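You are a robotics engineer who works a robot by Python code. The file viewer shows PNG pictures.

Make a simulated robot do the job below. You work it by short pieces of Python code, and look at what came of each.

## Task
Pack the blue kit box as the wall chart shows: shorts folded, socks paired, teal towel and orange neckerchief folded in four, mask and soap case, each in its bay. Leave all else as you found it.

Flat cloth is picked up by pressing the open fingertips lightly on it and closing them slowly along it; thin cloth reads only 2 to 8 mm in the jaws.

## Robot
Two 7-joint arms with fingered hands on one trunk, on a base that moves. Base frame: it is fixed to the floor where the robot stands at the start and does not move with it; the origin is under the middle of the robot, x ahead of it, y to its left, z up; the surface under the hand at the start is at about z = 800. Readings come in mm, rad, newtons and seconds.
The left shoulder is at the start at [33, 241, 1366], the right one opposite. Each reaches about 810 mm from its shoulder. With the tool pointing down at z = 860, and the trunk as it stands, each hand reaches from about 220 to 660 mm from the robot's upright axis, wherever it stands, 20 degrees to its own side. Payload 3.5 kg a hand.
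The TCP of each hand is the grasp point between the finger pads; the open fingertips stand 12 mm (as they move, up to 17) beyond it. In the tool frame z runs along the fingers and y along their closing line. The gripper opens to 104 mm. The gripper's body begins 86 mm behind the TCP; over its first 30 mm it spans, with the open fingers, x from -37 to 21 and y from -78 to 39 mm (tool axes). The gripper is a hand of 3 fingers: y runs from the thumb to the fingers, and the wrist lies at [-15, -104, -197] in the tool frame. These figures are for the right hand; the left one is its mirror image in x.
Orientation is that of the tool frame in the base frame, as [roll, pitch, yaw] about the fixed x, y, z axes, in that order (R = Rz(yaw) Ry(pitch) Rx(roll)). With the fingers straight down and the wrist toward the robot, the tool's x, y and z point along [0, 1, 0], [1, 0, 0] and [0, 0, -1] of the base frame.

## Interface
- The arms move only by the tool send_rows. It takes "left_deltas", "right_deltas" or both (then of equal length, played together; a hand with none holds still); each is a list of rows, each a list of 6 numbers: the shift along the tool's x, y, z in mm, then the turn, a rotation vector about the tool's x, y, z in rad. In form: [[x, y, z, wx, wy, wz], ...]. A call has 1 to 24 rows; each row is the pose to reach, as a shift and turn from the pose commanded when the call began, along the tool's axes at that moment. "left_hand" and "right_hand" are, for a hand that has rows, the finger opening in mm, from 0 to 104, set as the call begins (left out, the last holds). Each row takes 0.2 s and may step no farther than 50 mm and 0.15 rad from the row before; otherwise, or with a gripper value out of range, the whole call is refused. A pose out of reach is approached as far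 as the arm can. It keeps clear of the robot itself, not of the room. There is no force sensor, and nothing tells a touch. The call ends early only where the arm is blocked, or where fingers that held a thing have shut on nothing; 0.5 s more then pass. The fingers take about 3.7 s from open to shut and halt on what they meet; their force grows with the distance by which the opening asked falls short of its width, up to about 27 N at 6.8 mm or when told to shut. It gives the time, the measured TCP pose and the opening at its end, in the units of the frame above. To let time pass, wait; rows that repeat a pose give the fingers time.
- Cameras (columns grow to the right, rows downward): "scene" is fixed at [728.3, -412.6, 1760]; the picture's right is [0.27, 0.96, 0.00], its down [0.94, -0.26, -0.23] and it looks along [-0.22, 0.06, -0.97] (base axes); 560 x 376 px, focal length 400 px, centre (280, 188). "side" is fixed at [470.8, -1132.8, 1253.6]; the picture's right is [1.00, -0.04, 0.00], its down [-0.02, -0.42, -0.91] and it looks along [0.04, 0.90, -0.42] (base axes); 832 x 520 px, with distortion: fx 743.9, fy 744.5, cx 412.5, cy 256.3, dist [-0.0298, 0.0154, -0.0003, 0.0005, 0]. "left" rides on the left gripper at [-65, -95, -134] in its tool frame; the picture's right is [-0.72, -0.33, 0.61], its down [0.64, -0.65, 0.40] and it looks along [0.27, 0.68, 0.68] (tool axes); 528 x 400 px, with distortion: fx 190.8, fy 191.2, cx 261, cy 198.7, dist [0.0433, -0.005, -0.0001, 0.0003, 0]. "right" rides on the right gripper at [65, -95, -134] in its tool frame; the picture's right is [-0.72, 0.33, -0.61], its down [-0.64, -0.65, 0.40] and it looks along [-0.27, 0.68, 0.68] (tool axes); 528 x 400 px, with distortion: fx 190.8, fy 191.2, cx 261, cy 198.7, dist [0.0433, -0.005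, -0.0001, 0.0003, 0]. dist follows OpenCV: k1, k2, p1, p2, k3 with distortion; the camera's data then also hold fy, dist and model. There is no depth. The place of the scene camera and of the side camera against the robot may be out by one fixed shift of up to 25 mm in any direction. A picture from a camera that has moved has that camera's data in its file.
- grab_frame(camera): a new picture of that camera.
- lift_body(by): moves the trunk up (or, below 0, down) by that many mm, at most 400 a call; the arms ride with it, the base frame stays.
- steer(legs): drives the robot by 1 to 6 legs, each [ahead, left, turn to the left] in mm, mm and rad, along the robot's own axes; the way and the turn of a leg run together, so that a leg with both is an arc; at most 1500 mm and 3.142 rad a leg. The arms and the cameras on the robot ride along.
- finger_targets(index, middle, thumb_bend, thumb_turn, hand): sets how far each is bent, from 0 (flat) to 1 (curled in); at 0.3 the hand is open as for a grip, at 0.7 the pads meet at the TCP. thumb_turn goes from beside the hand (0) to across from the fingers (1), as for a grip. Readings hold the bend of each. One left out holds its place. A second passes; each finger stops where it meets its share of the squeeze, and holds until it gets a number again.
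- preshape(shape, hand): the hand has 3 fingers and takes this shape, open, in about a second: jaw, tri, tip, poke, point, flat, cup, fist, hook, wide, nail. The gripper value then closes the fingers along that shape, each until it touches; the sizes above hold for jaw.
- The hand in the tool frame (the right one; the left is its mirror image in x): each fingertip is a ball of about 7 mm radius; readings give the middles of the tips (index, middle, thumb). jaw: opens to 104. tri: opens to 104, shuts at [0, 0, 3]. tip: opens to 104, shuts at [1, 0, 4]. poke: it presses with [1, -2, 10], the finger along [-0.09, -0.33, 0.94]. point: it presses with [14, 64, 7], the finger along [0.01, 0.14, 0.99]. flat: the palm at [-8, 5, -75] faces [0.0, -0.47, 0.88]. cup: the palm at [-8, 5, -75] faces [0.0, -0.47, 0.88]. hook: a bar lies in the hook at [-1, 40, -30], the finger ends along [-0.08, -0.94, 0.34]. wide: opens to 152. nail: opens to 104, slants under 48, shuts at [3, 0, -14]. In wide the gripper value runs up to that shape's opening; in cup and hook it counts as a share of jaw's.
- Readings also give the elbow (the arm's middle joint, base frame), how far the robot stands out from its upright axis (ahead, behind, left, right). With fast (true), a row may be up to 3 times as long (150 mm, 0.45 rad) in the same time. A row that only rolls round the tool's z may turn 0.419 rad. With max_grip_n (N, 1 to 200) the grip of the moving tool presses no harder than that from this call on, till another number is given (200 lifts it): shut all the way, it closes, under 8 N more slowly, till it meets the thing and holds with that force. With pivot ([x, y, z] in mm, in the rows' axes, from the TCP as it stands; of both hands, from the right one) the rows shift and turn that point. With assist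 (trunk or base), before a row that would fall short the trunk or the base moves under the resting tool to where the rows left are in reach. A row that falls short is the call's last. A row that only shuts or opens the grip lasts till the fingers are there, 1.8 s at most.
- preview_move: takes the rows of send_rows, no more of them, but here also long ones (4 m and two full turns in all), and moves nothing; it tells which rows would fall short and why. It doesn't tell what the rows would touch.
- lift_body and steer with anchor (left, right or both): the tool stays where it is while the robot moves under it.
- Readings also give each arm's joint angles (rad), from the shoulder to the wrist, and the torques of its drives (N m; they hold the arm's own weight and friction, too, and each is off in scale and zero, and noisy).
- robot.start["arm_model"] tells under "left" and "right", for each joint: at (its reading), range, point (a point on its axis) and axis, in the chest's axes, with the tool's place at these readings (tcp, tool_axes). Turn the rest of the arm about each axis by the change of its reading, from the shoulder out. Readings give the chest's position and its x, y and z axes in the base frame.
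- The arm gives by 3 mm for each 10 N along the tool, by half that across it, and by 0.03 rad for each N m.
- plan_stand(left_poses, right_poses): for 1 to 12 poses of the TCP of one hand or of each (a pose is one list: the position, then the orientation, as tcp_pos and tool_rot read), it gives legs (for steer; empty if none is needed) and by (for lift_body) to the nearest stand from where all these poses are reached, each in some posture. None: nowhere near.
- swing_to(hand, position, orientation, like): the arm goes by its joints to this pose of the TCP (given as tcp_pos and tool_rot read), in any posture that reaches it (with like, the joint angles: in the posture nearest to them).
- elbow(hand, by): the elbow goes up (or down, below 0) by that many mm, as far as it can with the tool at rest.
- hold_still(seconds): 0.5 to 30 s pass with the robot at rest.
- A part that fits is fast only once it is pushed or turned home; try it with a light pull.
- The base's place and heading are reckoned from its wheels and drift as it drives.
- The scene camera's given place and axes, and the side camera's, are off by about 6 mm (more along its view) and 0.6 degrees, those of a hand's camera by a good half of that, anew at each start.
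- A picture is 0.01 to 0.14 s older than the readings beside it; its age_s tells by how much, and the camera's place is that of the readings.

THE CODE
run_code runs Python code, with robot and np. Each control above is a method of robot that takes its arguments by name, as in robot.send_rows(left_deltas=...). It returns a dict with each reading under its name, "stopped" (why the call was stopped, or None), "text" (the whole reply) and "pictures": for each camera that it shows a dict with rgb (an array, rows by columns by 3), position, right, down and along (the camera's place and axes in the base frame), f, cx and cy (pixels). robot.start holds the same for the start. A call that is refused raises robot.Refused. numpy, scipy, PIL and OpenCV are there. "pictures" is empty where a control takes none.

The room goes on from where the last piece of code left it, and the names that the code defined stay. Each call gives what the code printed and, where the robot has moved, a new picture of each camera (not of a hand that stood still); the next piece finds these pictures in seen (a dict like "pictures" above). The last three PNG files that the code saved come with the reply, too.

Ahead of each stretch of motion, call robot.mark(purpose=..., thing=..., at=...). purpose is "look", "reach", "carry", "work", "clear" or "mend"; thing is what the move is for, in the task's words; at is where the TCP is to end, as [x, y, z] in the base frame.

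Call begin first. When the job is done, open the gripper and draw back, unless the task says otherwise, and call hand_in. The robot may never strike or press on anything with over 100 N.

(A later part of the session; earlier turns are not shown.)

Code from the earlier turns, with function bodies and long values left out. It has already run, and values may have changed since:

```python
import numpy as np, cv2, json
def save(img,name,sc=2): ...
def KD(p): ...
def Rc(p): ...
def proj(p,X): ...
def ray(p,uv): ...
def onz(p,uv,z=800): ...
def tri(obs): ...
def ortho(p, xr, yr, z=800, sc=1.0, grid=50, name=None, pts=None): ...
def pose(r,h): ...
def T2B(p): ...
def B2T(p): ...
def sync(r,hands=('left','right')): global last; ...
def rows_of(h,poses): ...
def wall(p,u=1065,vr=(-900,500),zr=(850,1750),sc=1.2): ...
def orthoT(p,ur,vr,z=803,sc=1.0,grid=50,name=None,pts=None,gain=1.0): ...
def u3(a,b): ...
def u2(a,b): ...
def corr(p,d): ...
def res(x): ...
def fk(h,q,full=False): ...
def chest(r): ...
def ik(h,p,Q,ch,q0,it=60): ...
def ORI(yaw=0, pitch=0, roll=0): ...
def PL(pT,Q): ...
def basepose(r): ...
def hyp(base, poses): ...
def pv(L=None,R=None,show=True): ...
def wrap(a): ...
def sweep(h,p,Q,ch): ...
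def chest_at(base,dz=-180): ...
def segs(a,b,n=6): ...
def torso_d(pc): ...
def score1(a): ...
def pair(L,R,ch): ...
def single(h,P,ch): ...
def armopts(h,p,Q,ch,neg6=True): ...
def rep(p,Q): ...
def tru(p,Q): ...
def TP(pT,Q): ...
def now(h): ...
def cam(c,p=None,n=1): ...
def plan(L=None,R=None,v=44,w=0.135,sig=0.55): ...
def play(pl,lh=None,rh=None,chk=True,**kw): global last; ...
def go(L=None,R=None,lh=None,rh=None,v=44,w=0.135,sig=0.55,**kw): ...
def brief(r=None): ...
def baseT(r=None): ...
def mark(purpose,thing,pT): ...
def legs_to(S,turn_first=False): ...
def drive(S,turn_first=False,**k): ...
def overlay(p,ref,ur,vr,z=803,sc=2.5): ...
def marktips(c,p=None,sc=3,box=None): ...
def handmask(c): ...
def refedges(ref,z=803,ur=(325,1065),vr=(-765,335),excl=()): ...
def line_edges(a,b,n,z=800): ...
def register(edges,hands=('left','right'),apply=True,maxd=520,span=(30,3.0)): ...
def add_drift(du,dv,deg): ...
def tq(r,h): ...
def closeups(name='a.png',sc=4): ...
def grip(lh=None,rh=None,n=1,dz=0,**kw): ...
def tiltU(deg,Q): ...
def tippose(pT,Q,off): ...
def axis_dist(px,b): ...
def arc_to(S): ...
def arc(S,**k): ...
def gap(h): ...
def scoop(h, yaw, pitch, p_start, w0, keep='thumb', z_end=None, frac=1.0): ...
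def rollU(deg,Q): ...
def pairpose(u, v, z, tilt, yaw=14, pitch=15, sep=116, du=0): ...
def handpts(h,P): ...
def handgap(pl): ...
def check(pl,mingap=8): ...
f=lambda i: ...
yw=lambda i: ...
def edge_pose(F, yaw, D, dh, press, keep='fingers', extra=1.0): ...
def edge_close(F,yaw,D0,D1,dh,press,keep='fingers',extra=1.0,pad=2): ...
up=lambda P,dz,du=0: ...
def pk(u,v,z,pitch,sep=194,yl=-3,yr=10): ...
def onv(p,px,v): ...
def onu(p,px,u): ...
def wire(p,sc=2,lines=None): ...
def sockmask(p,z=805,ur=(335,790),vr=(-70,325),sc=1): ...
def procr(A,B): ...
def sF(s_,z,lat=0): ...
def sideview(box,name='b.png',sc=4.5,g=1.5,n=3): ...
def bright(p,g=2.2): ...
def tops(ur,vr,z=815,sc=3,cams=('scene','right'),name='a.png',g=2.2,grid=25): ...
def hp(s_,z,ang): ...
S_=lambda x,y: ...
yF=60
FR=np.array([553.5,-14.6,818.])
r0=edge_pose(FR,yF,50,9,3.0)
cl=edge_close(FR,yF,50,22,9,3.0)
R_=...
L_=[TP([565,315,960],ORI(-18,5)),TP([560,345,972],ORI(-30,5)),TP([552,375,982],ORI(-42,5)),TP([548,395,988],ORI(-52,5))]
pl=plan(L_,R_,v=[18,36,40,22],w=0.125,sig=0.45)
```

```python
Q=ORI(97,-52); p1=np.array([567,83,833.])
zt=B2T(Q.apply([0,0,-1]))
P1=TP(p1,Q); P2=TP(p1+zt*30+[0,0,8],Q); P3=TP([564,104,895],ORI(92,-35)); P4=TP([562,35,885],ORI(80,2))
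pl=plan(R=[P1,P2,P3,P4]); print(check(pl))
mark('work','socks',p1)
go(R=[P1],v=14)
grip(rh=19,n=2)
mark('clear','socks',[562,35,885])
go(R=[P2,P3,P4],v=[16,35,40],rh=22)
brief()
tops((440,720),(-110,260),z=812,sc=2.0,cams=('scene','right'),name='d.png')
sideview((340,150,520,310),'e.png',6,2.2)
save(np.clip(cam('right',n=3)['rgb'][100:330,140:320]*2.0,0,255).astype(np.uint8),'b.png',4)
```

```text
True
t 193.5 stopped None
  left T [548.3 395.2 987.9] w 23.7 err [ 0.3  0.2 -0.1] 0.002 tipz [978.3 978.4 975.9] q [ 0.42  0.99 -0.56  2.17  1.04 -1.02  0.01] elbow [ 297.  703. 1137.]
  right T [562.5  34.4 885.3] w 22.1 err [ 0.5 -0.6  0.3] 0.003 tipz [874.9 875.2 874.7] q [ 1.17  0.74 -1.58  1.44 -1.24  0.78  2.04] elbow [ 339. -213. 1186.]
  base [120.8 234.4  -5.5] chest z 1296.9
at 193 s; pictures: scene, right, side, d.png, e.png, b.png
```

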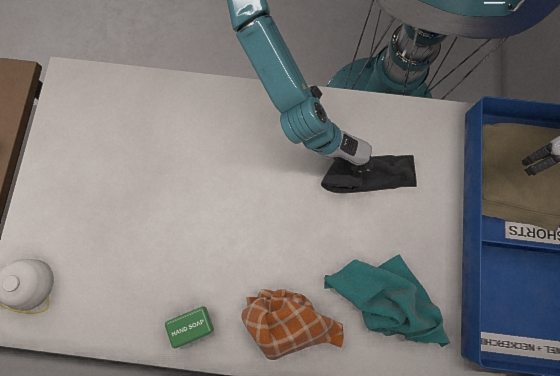

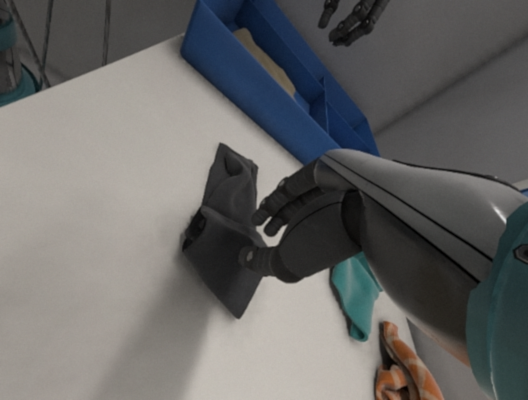

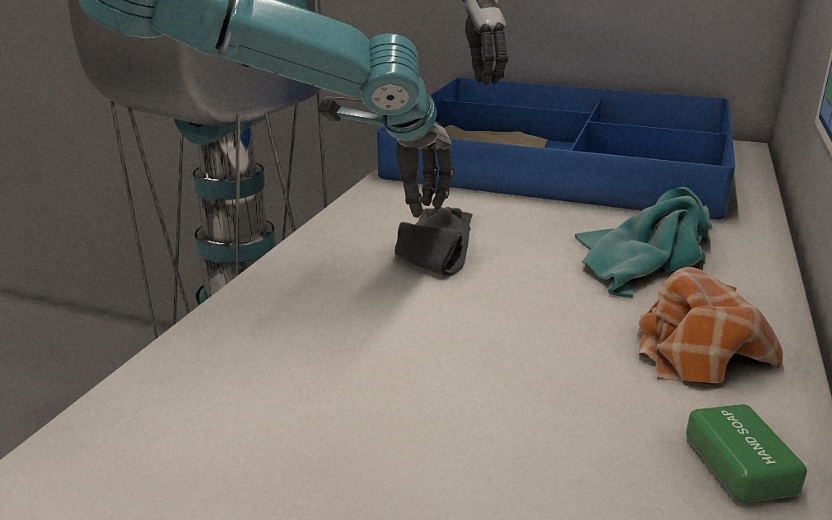

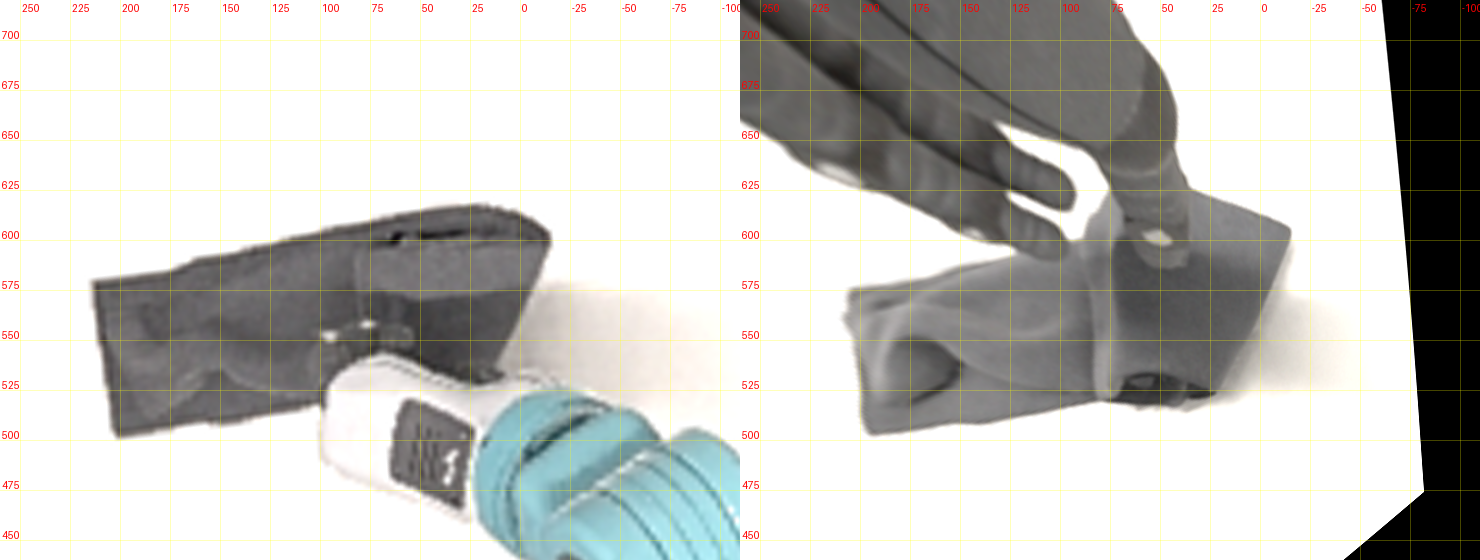

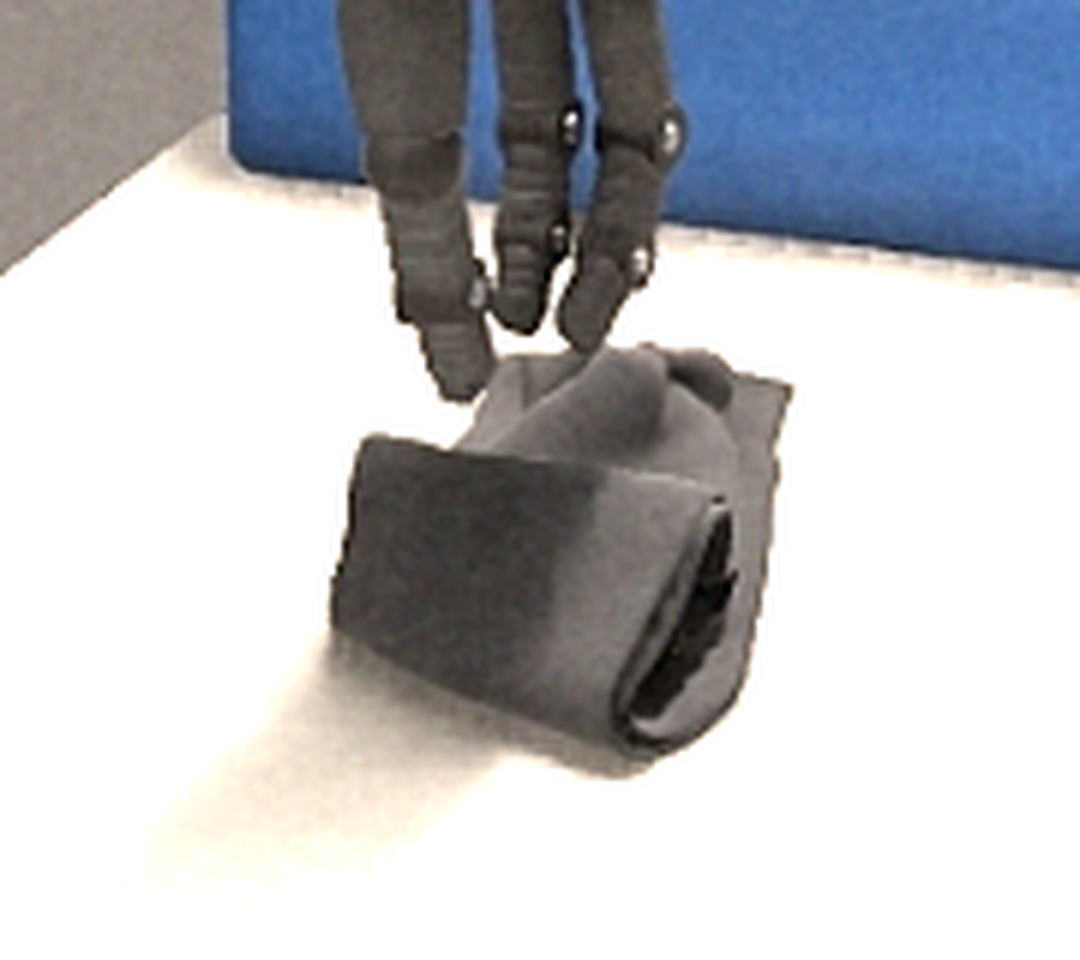

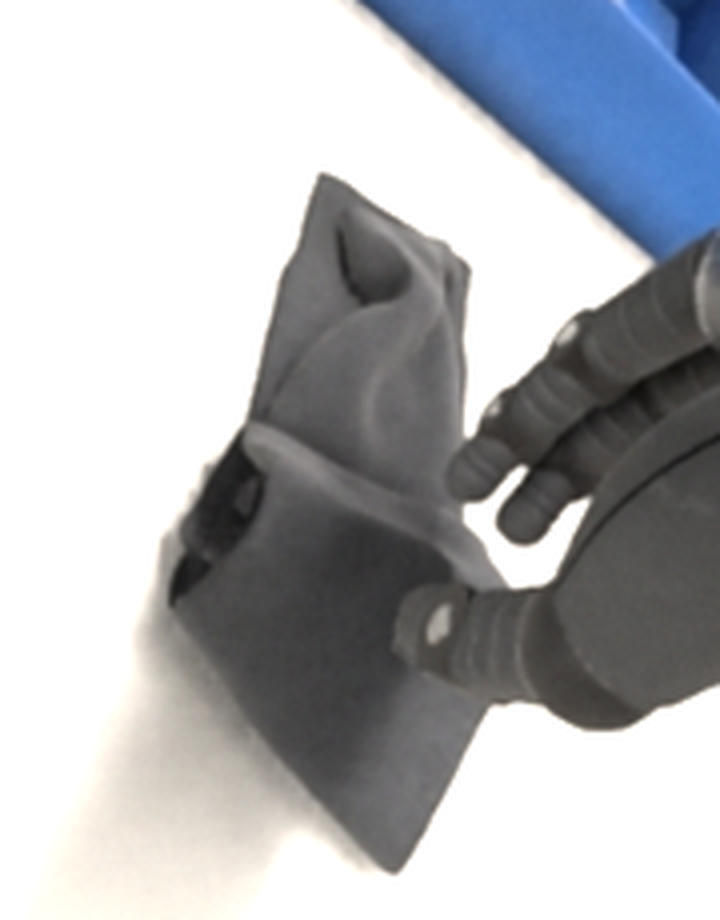

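```python
ps=cam('side');pr=cam('right')
S_=lambda x,y:(340+x/6-.5,150+y/6-.5); R_=lambda x,y:(140+x/4-.5,100+y/4-.5)
for nm,a,b in(('rear near',(332,625),(172,603)),('rear far',(618,725),(396,872)),('front near top',(370,437),(247,428))):
    X,e=tri([(ps,S_(*a)),(pr,R_(*b))]); print(nm,B2T(X).round(1),e)
for z in(835,845,855): print(z,B2T(onz(ps,S_(718,495),z)).round())
save(np.clip(cam('left',n=3)['rgb'][60:220,280:440]*2.0,0,255).astype(np.uint8),'b.png',6)
p=cam('scene',n=4); save(np.clip(p['rgb'][135:215,305:435]*2.5,0,255).astype(np.uint8),'a.png',9)
```

```text
rear near [522.2  22.6 810.5] [1.7, 1.7]
rear far [602.9 -15.7 815. ] [0.5, 0.5]
front near top [515.4  60.  841. ] [0.7, 0.7]
835 [[599.  69. 835.]]
845 [[606.  46. 845.]]
855 [[613.  23. 855.]]
at 193 s; pictures: b.png, a.png
```

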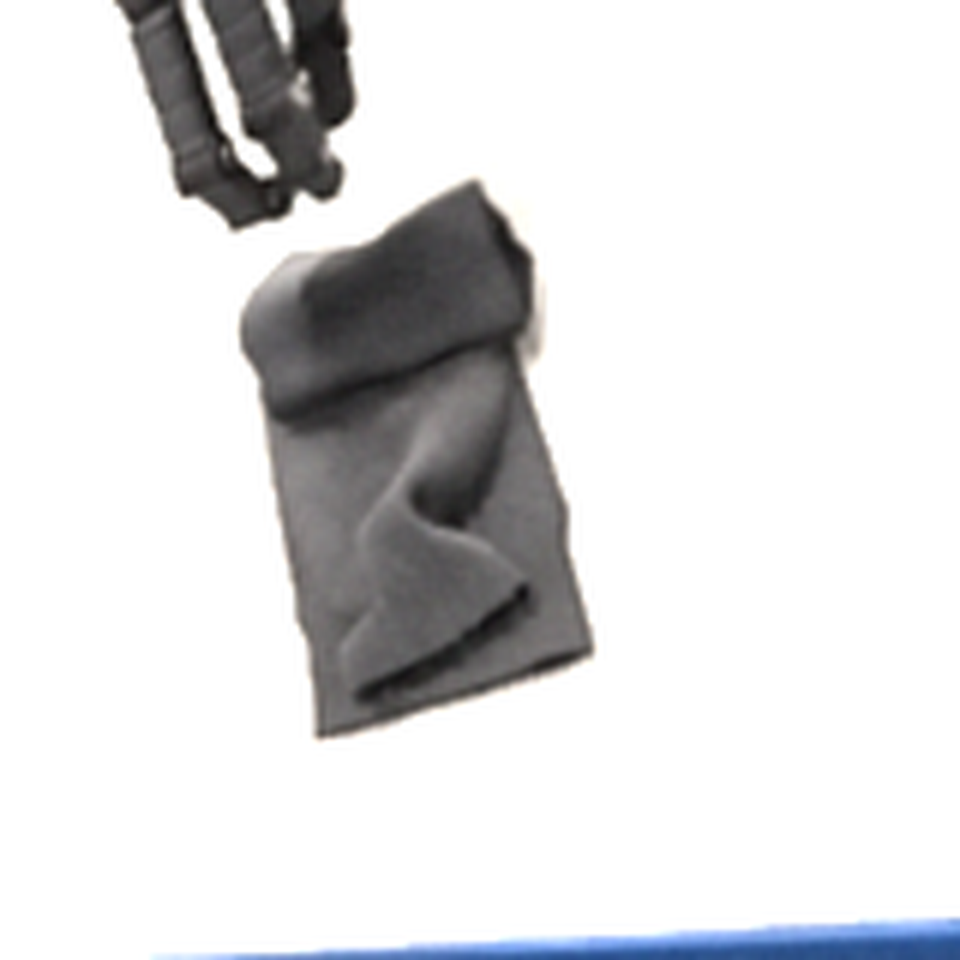

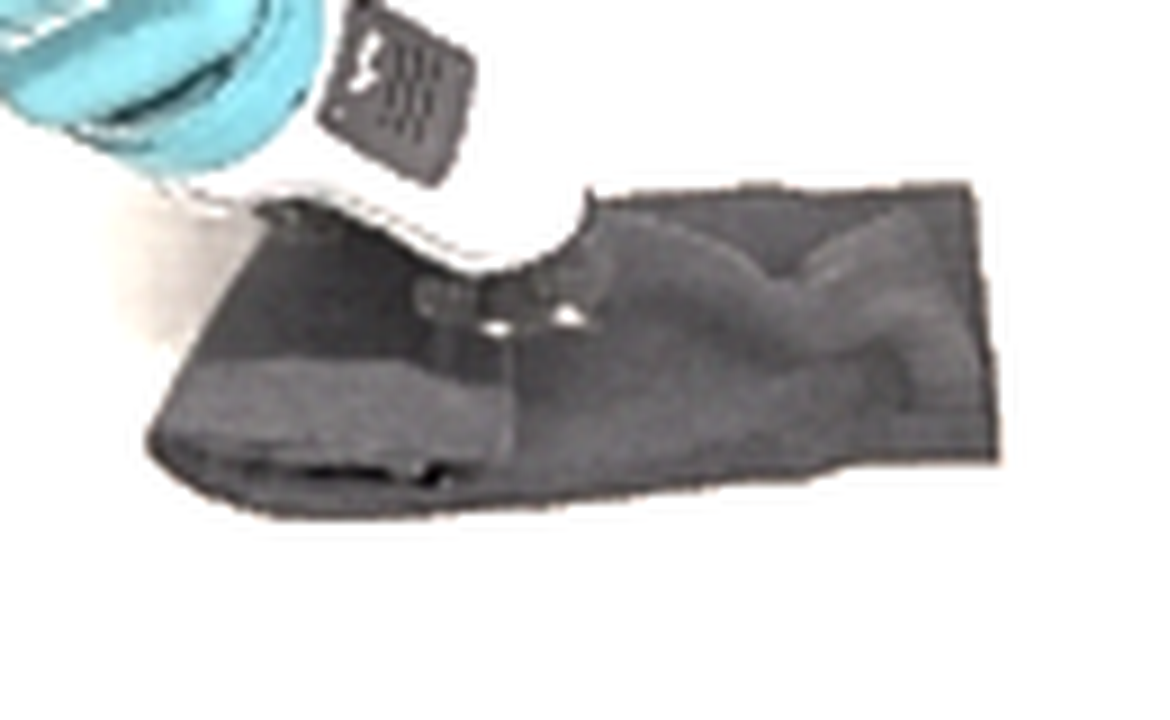

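```python
yF=69
FR=np.array([571.,29.,820.5]); r0=edge_pose(FR,yF,52,11.5,3.0); cl=edge_close(FR,yF,52,24,10.5,3.0)
H=np.array([563.,72.])
R_=[TP(hp(-36,848,92),ORI(74,2)),TP(hp(-2,868,94),ORI(84,-20)),TP(hp(34,862,96),ORI(96,-38)),TP(hp(66,838,98),ORI(106,-50))]
pl=plan(R=[r0,cl[-1]]+R_); print(check(pl),handgap(pl).round())
mark('reach','socks',[562,5,815])
go(R=[up(r0,32),r0],rh=38,v=[26,13],sig=0.45); brief()
mark('work','socks',[567,18,815])
play({'right':cl},rh=0); brief(); print(gap('right'))
sideview((340,150,520,310),'e.png',6,2.2)
save(np.clip(cam('right',n=2)['rgb'][100:330,140:360]*2.0,0,255).astype(np.uint8),'b.png',4)
```

```text
True [288. 315. 343. 354. 350. 333. 312. 292. 270. 249. 228. 209. 187. 148. 112.  85.  77.]
t 195.0 stopped None
  left T [547.6 395.2 988.3] w 23.7 err [-0.4  0.2  0.3] 0.002 tipz [978.7 978.8 976.3] q [ 0.42  0.99 -0.56  2.17  1.04 -1.02  0.01] elbow [ 297.  703. 1137.]
  right T [561.8   5.  818.7] w 38.1 err [0.1 0.4 3.7] 0.007 tipz [814.7 814.5 802.2] q [ 0.84  0.75 -1.34  1.22 -0.93  0.67  1.6 ] elbow [ 294. -212. 1129.]
  base [120.7 234.4  -5.5] chest z 1297.1
t 197.0 stopped None
  left T [547.8 395.3 988.1] w 23.7 err [-0.2  0.3  0.1] 0.002 tipz [978.5 978.6 976.1] q [ 0.42  0.99 -0.56  2.17  1.04 -1.02  0.01] elbow [ 297.  703. 1137.]
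  right T [567.4  17.3 819.7] w 0.0 err [ 0.8 -0.1  4.3] 0.011 tipz [812.6 811.7 804.5] q [ 0.68  0.67 -1.11  1.04 -0.7   0.84  1.25] elbow [ 282. -191. 1097.]
  base [120.7 234.4  -5.5] chest z 1296.9
[ 6.5  6.3 19.5 16.9]
at 198 s; pictures: scene, right, side, e.png, b.png
```

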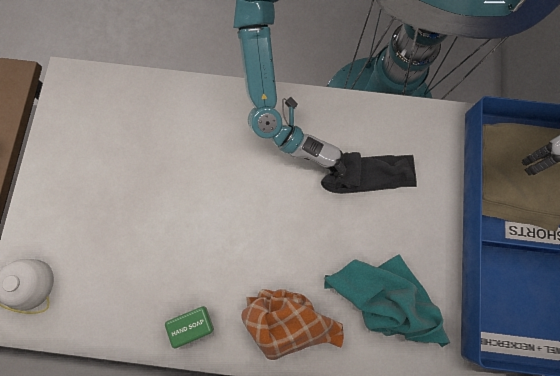

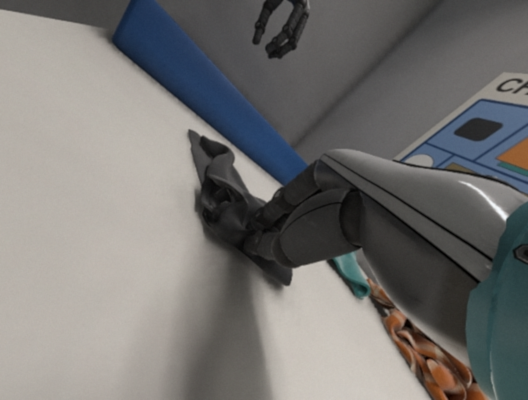

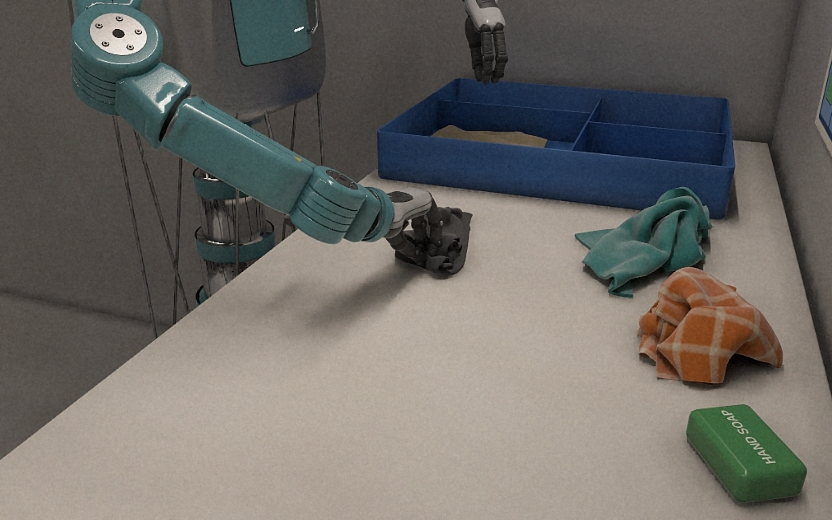

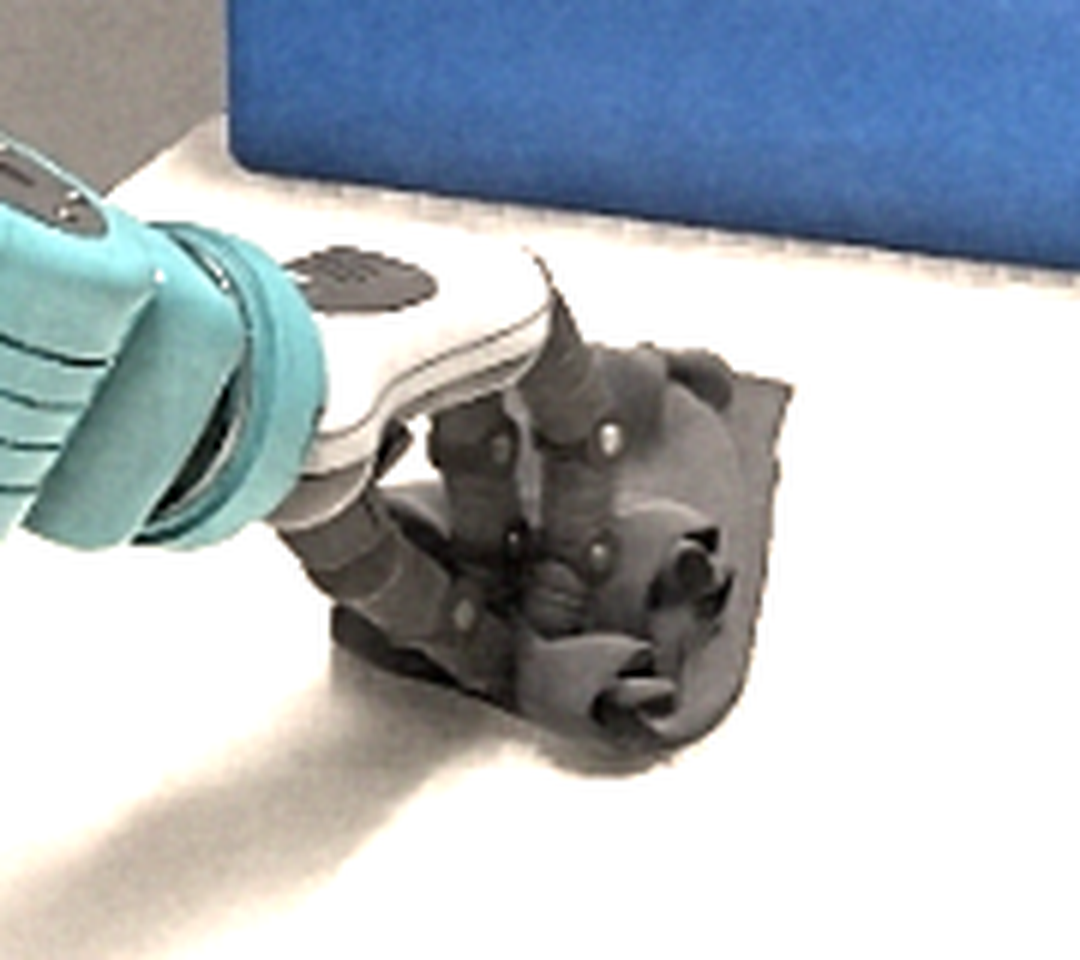

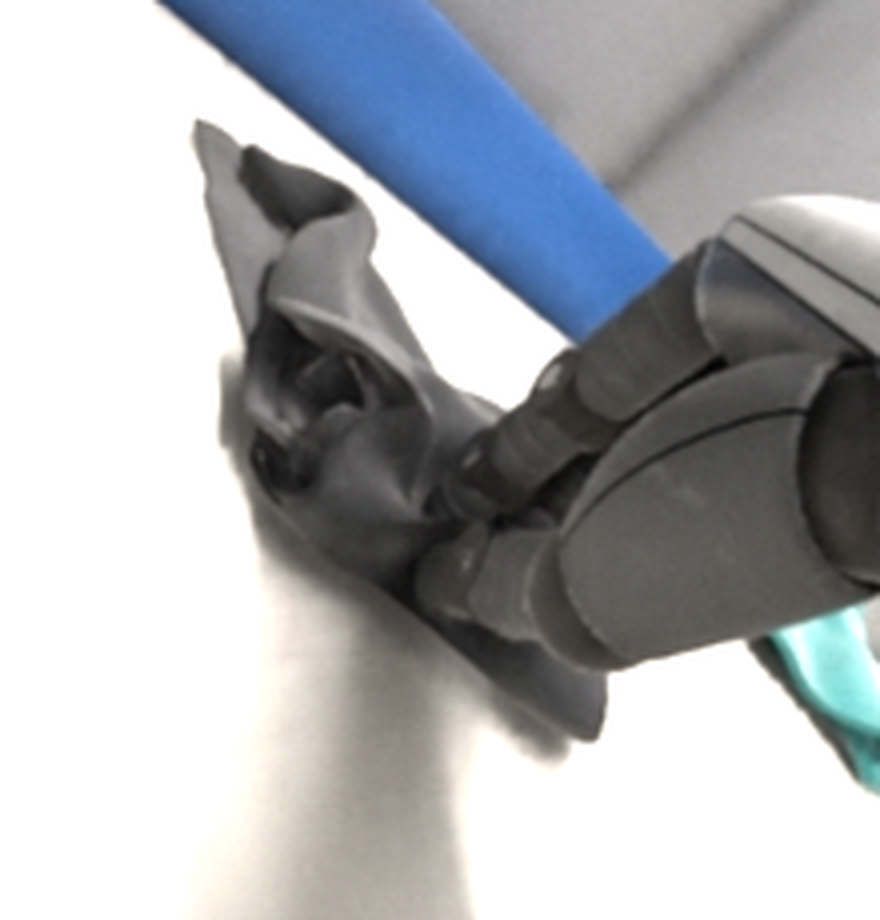

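```python
pl=plan(R=R_,v=[18,36,40,22],w=0.125,sig=0.45); print(handgap(pl).round(),check(pl))
mark('work','socks',hp(66,838,98))
play(pl); brief(); print(gap('right'))
sideview((340,150,520,310),'e.png',6,2.2)
save(np.clip(cam('right',n=2)['rgb'][100:360,100:380]*1.8,0,255).astype(np.uint8),'a.png',3.5)
tops((440,720),(-50,320),z=812,sc=2.0,cams=('scene','left'),name='d.png')
```

```text
[352. 335. 317. 298. 279. 259. 240. 221. 204. 181. 146. 113.  86.  77.] True
t 200.9 stopped None
  left T [548.4 394.9 988.2] w 23.7 err [ 0.4 -0.1  0.2] 0.002 tipz [978.6 978.7 976.2] q [ 0.42  0.99 -0.57  2.17  1.04 -1.02  0.  ] elbow [ 297.  703. 1138.]
  right T [554.4 137.5 838.3] w 0.0 err [0.6 0.2 0.3] 0.001 tipz [824.5 825.8 835.4] q [ 1.32 -0.1  -2.07  1.06 -1.8   1.2   2.52] elbow [ 425.   17. 1192.]
  base [120.7 234.4  -5.5] chest z 1297.8
[-0.6  1.5 11.8 11.7]
at 203 s; pictures: scene, right, side, e.png, a.png, d.png
```

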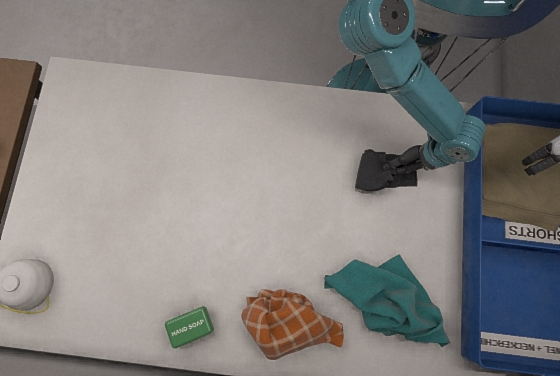

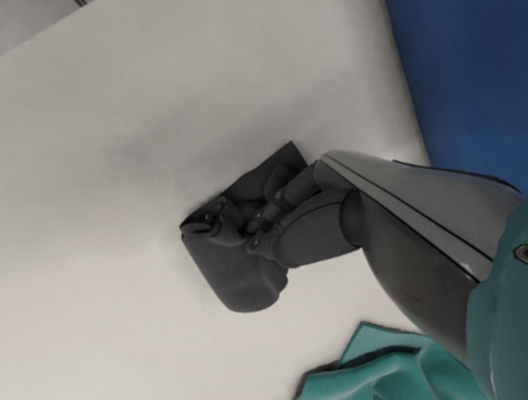

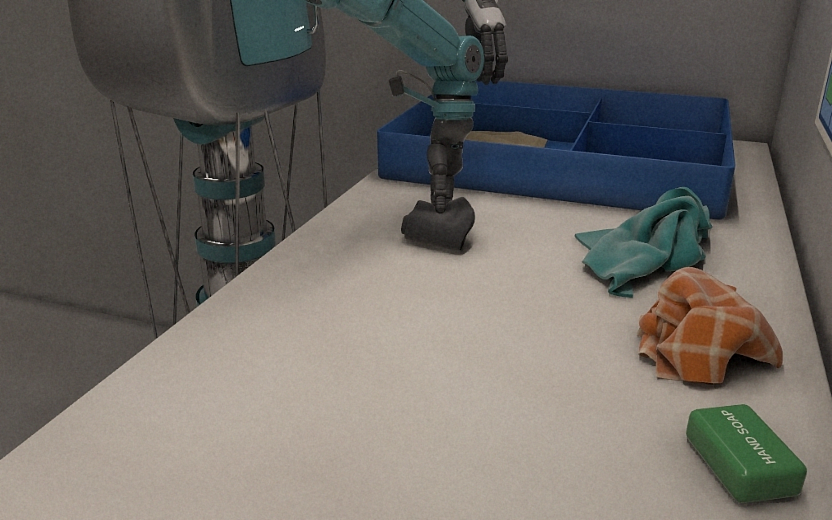

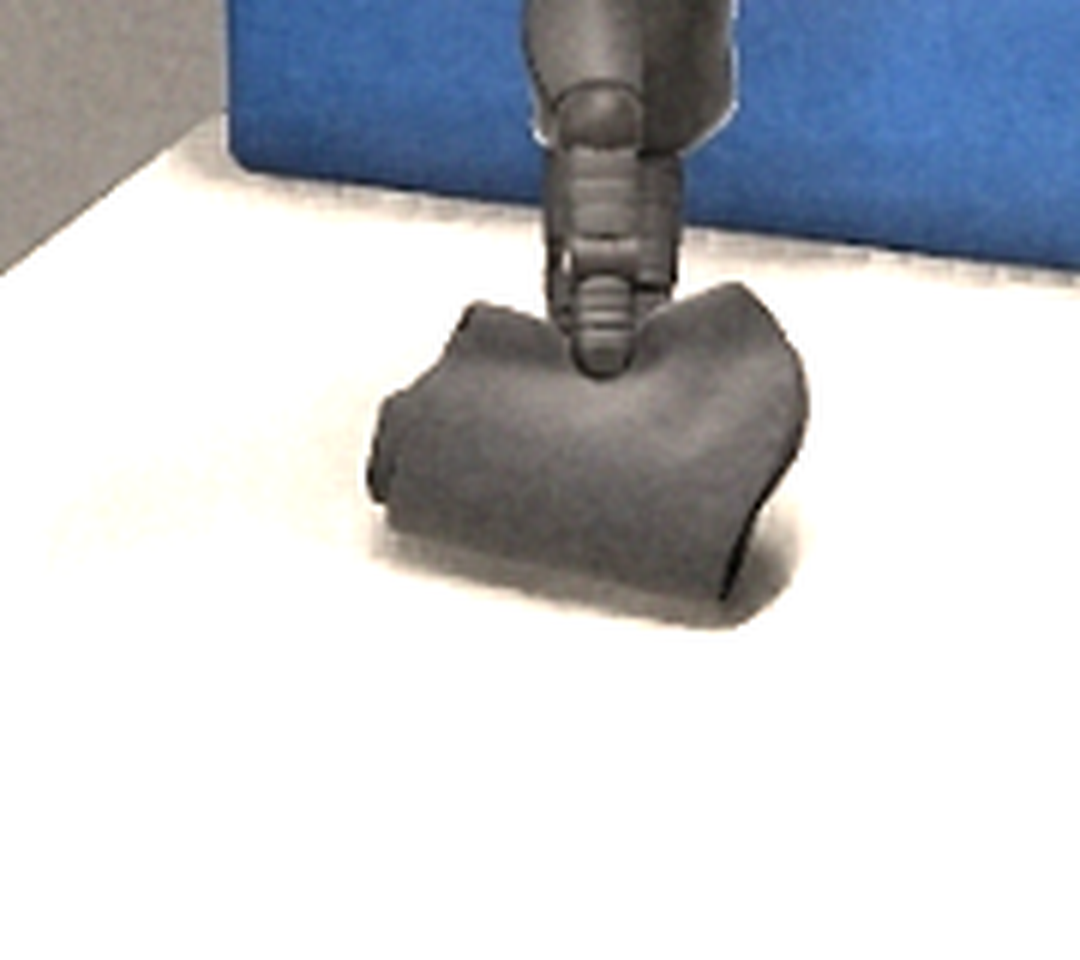

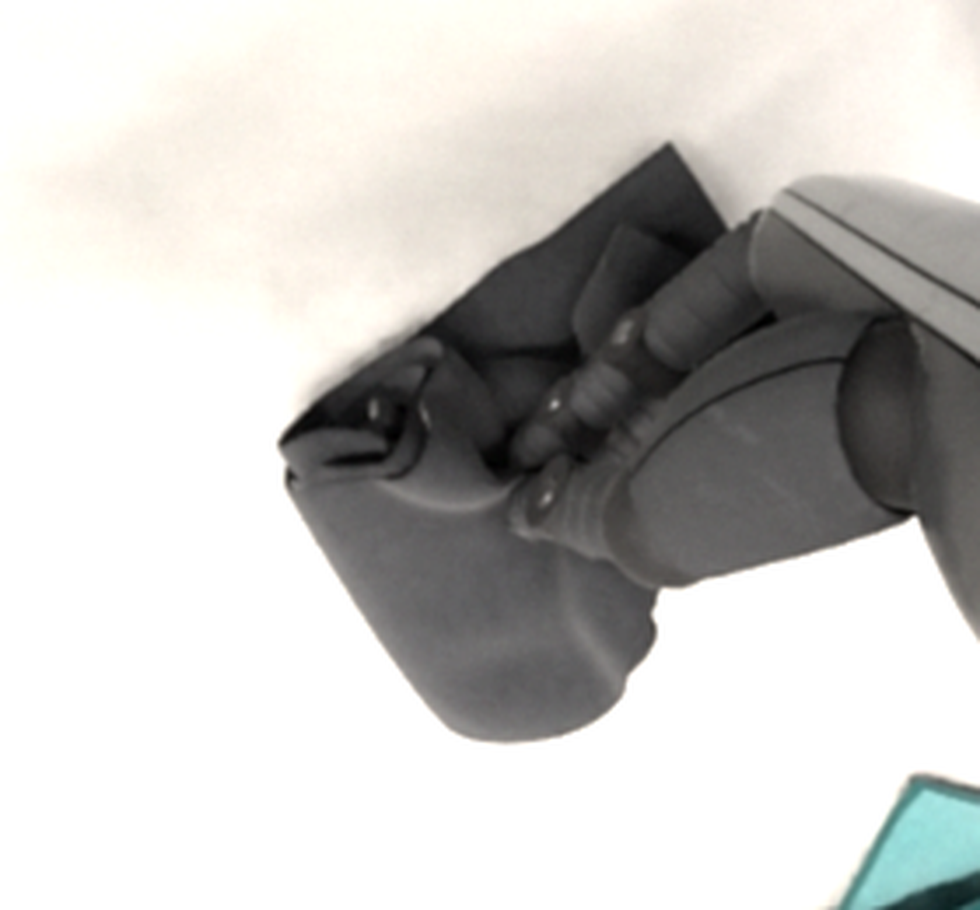

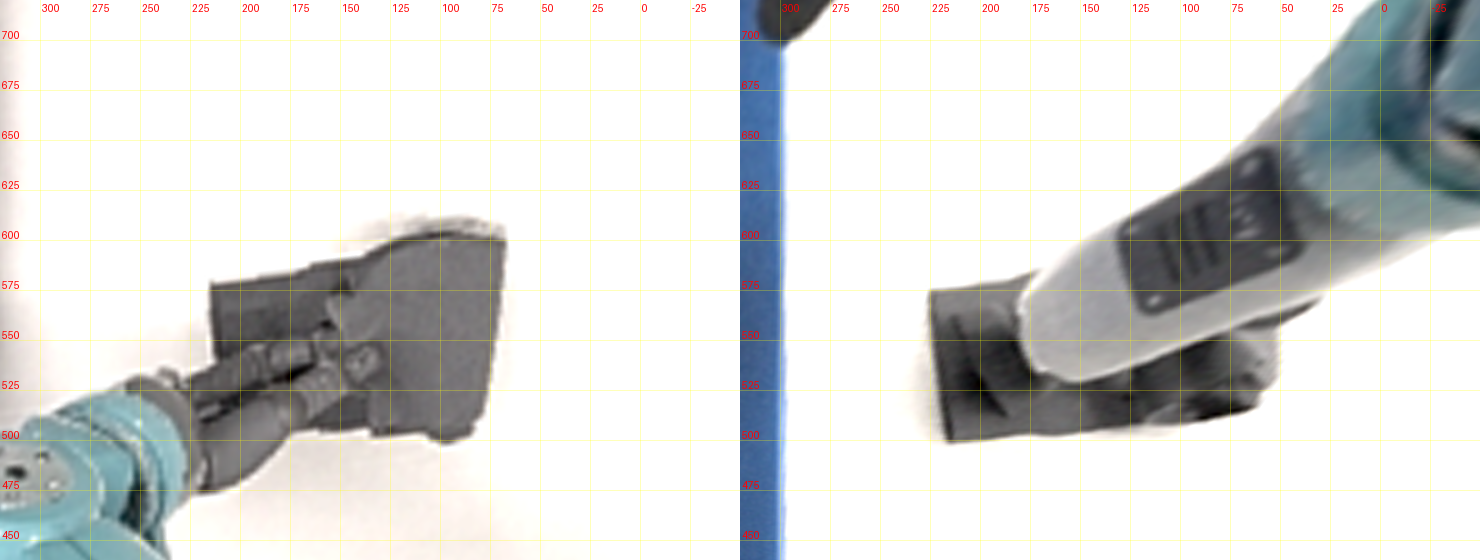

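```python
Q=ORI(106,-50); p1=np.array([553,145,836.])
zt=B2T(Q.apply([0,0,-1]))
P1=TP(p1,Q); P2=TP(p1+zt*28+[0,0,10],Q); P3=TP([550,158,900],ORI(100,-32)); P4=TP([556,92,890],ORI(86,2))
pl=plan(R=[P1,P2,P3,P4]); print(check(pl),handgap(pl).round())
mark('work','socks',p1)
go(R=[P1],v=14)
grip(rh=19,n=2)
mark('clear','socks',[556,92,890])
go(R=[P2,P3,P4],v=[16,35,40],rh=24)
brief()
tops((440,720),(-50,320),z=812,sc=2.0,cams=('scene','right'),name='d.png')
sideview((340,150,520,310),'e.png',6,2.2)
save(np.hstack([np.clip(cam('right',n=3)['rgb'][100:330,140:320]*2.0,0,255),np.clip(cam('left',n=3)['rgb'][40:270,260:440]*2.0,0,255)]).astype(np.uint8),'b.png',4)
```

```text
True [ 68.  56.  75. 108. 131. 151. 174. 196. 216. 222.]
t 207.4 stopped None
  left T [548.3 395.2 987.9] w 23.7 err [ 0.3  0.2 -0.1] 0.002 tipz [978.3 978.4 975.9] q [ 0.42  0.99 -0.56  2.17  1.04 -1.02  0.01] elbow [ 297.  703. 1137.]
  right T [556.5  92.  889.8] w 23.7 err [ 0.5 -0.  -0.2] 0.004 tipz [879.6 879.3 880. ] q [ 1.    0.61 -1.31  1.45 -1.49  0.96  2.13] elbow [ 343. -180. 1146.]
  base [120.8 234.4  -5.5] chest z 1297.1
at 207 s; pictures: scene, right, side, d.png, e.png, b.png
```

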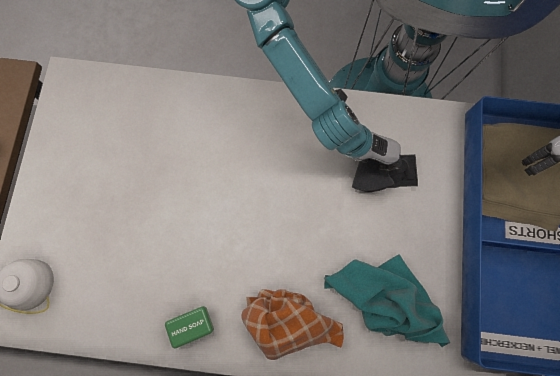

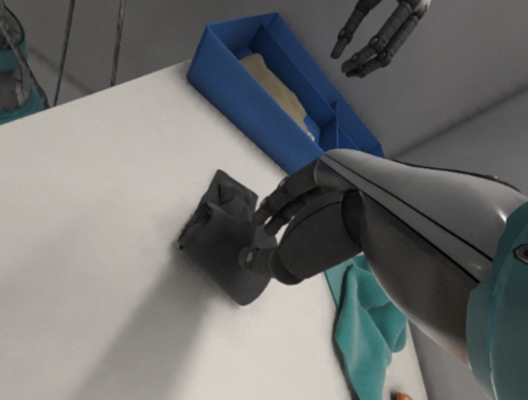

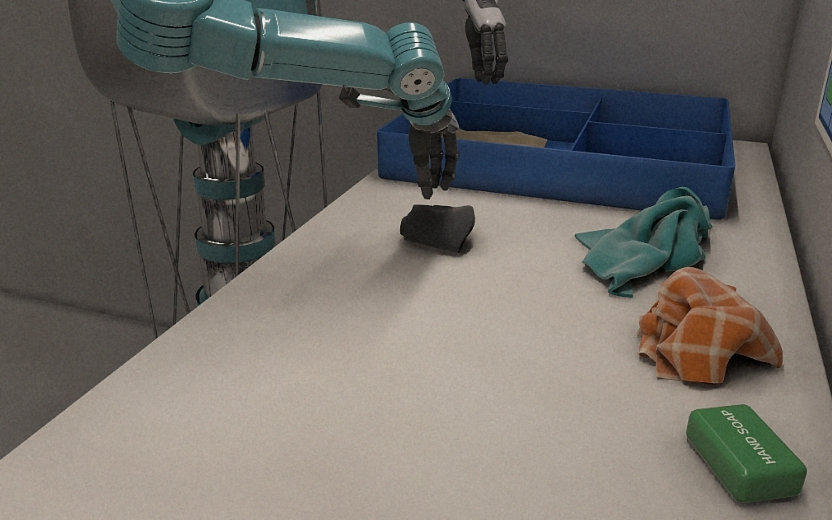

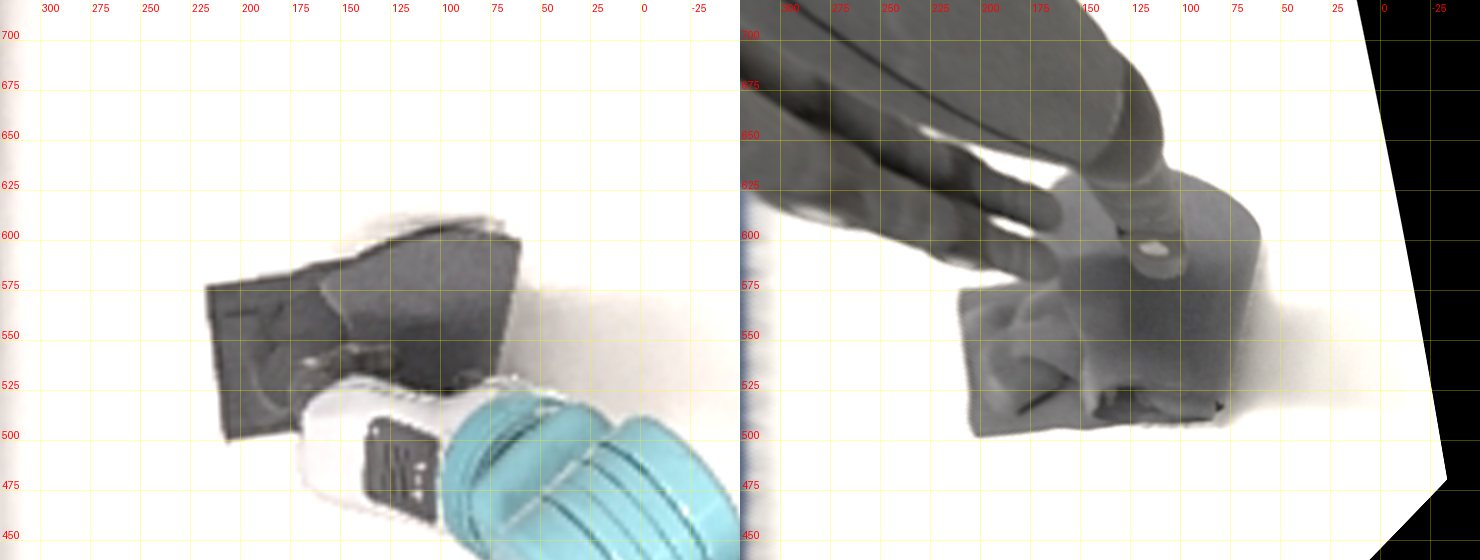

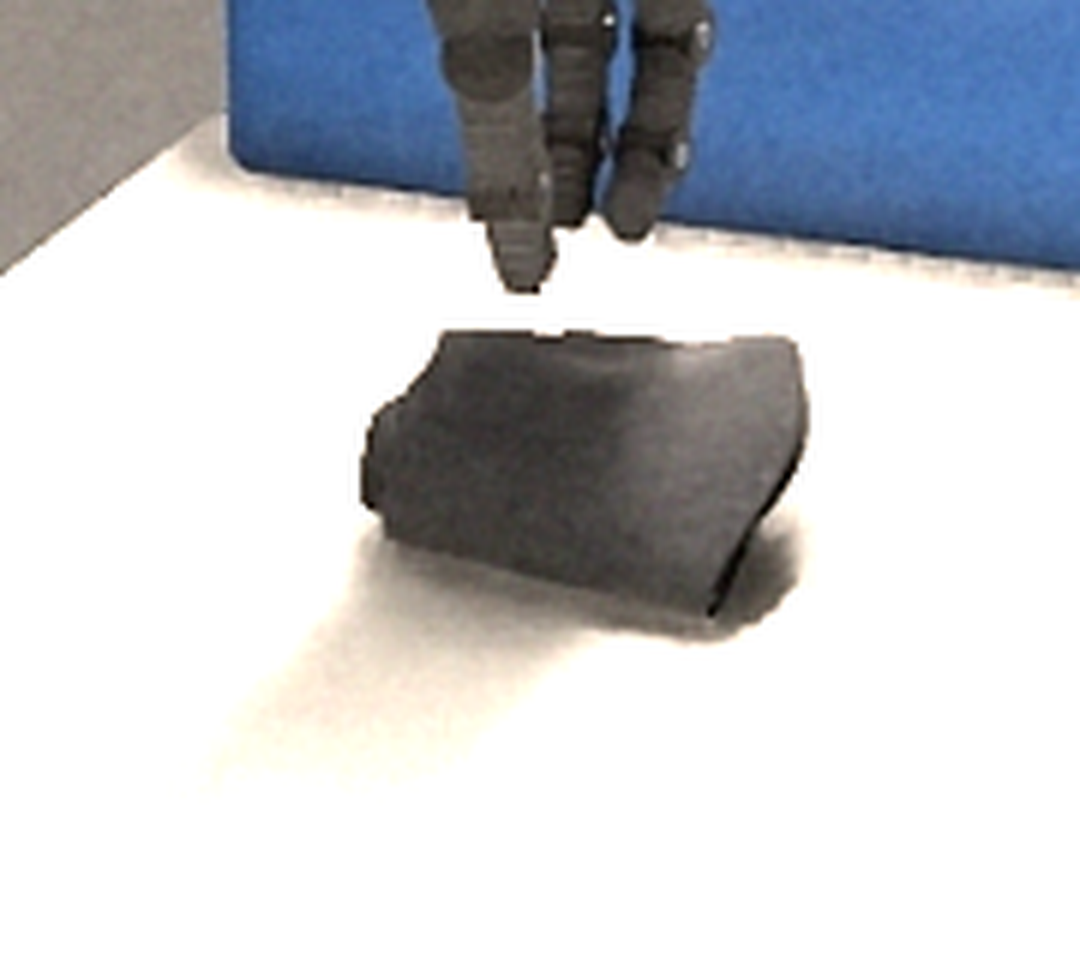

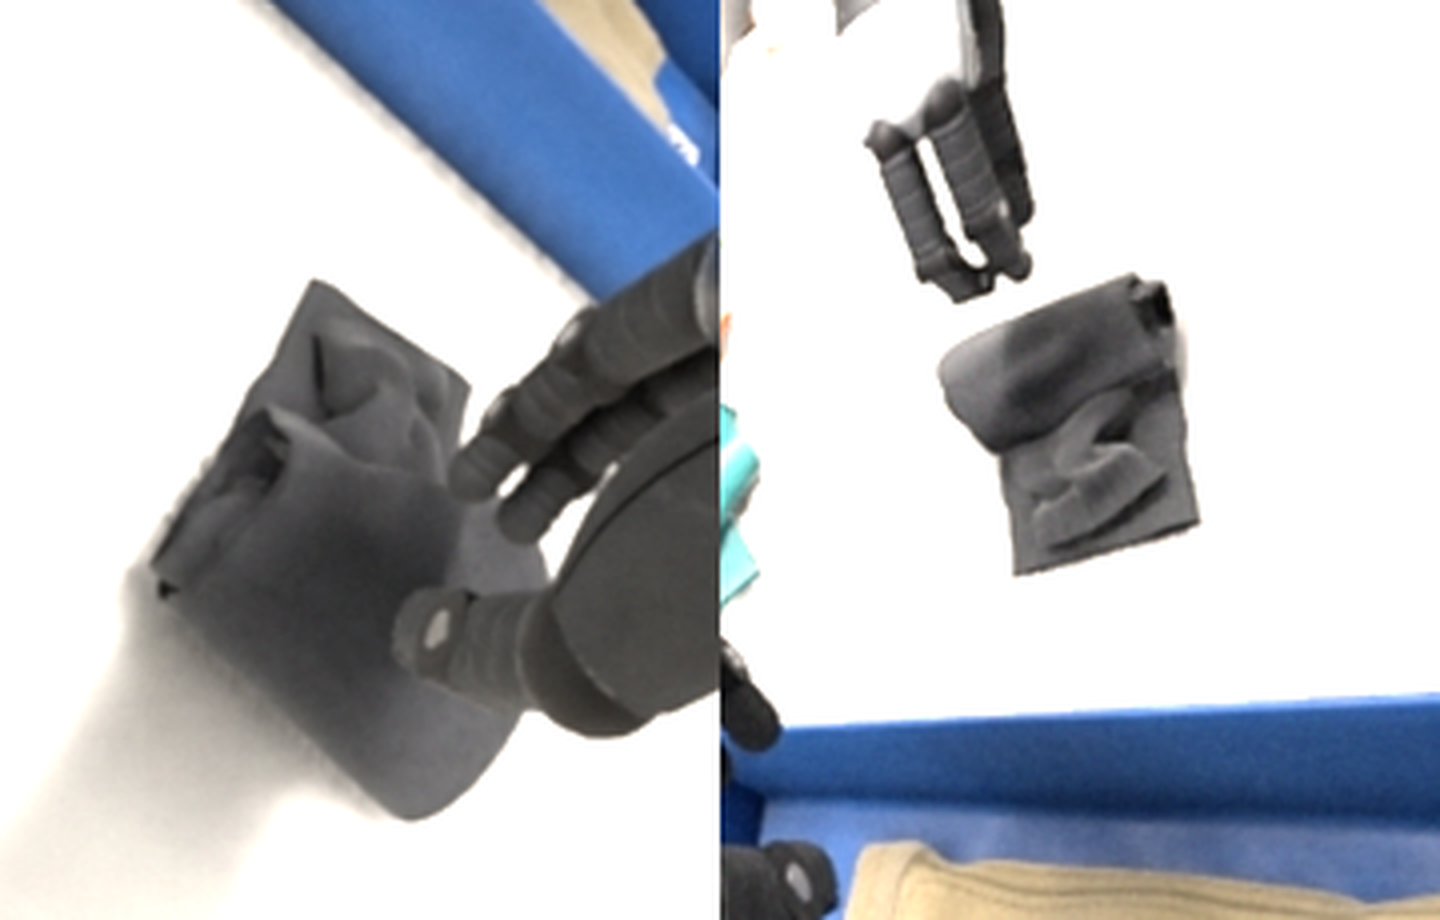

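```python
yF=81
FR=np.array([559.,96.,822.]); r0=edge_pose(FR,yF,54,13,3.0); cl=edge_close(FR,yF,54,25,12,3.0)
H=np.array([553.,142.])
R_=[TP(hp(-36,850,95),ORI(84,2)),TP(hp(-2,870,96),ORI(89,-18)),TP(hp(34,865,97),ORI(94,-35)),TP(hp(66,840,98),ORI(98,-47))]
Lw=[TP([540,440,995],ORI(-62,5)),TP([535,470,1000],ORI(-68,5))]
pl=plan(Lw+[Lw[-1]]*5,[up(r0,32),r0,cl[-1]]+R_); print(check(pl),handgap(pl).round())
mark('reach','socks',[555,70,816])
go(Lw,[up(r0,34),r0],rh=40,v=[40,14],sig=0.45); brief()
mark('work','socks',[557,84,816])
play({'right':cl},rh=0); brief(); print(gap('right'))
sideview((340,150,520,310),'e.png',6,2.2)
save(np.clip(cam('right',n=2)['rgb'][100:330,140:360]*2.0,0,255).astype(np.uint8),'b.png',4)
```

```text
True [239. 288. 340. 367. 371. 358. 335. 312. 289. 265. 241. 218. 187. 140. 102.  91.]
t 209.0 stopped None
  left T [535.  469.9 999.9] w 23.7 err [ 0.  -0.1 -0.1] 0.006 tipz [990.4 990.5 987.8] q [ 0.34  1.24 -0.46  2.04  1.62 -0.94 -0.64] elbow [ 270.  743. 1196.]
  right T [555.5  70.5 819.6] w 40.3 err [0.8 1.2 3.9] 0.012 tipz [816.  817.3 802.6] q [ 0.75  0.58 -1.13  1.15 -1.18  0.88  1.61] elbow [ 306. -169. 1097.]
  base [120.7 234.4  -5.5] chest z 1297.2
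t 211.2 stopped None
  left T [ 534.8  470.3 1000.1] w 23.7 err [-0.2  0.3  0.1] 0.006 tipz [990.6 990.7 988. ] q [ 0.34  1.24 -0.46  2.04  1.62 -0.94 -0.64] elbow [ 270.  743. 1197.]
  right T [558.1  84.4 821.3] w 5.4 err [1.1 1.  5.2] 0.012 tipz [814.2 815.7 806.2] q [ 0.67  0.47 -0.95  0.92 -0.94  1.06  1.26] elbow [ 302. -142. 1075.]
  base [120.8 234.4  -5.5] chest z 1297.2
[ 6.7 10.3 19.7 21.9]
at 211 s; pictures: scene, right, left, side, e.png, b.png
```

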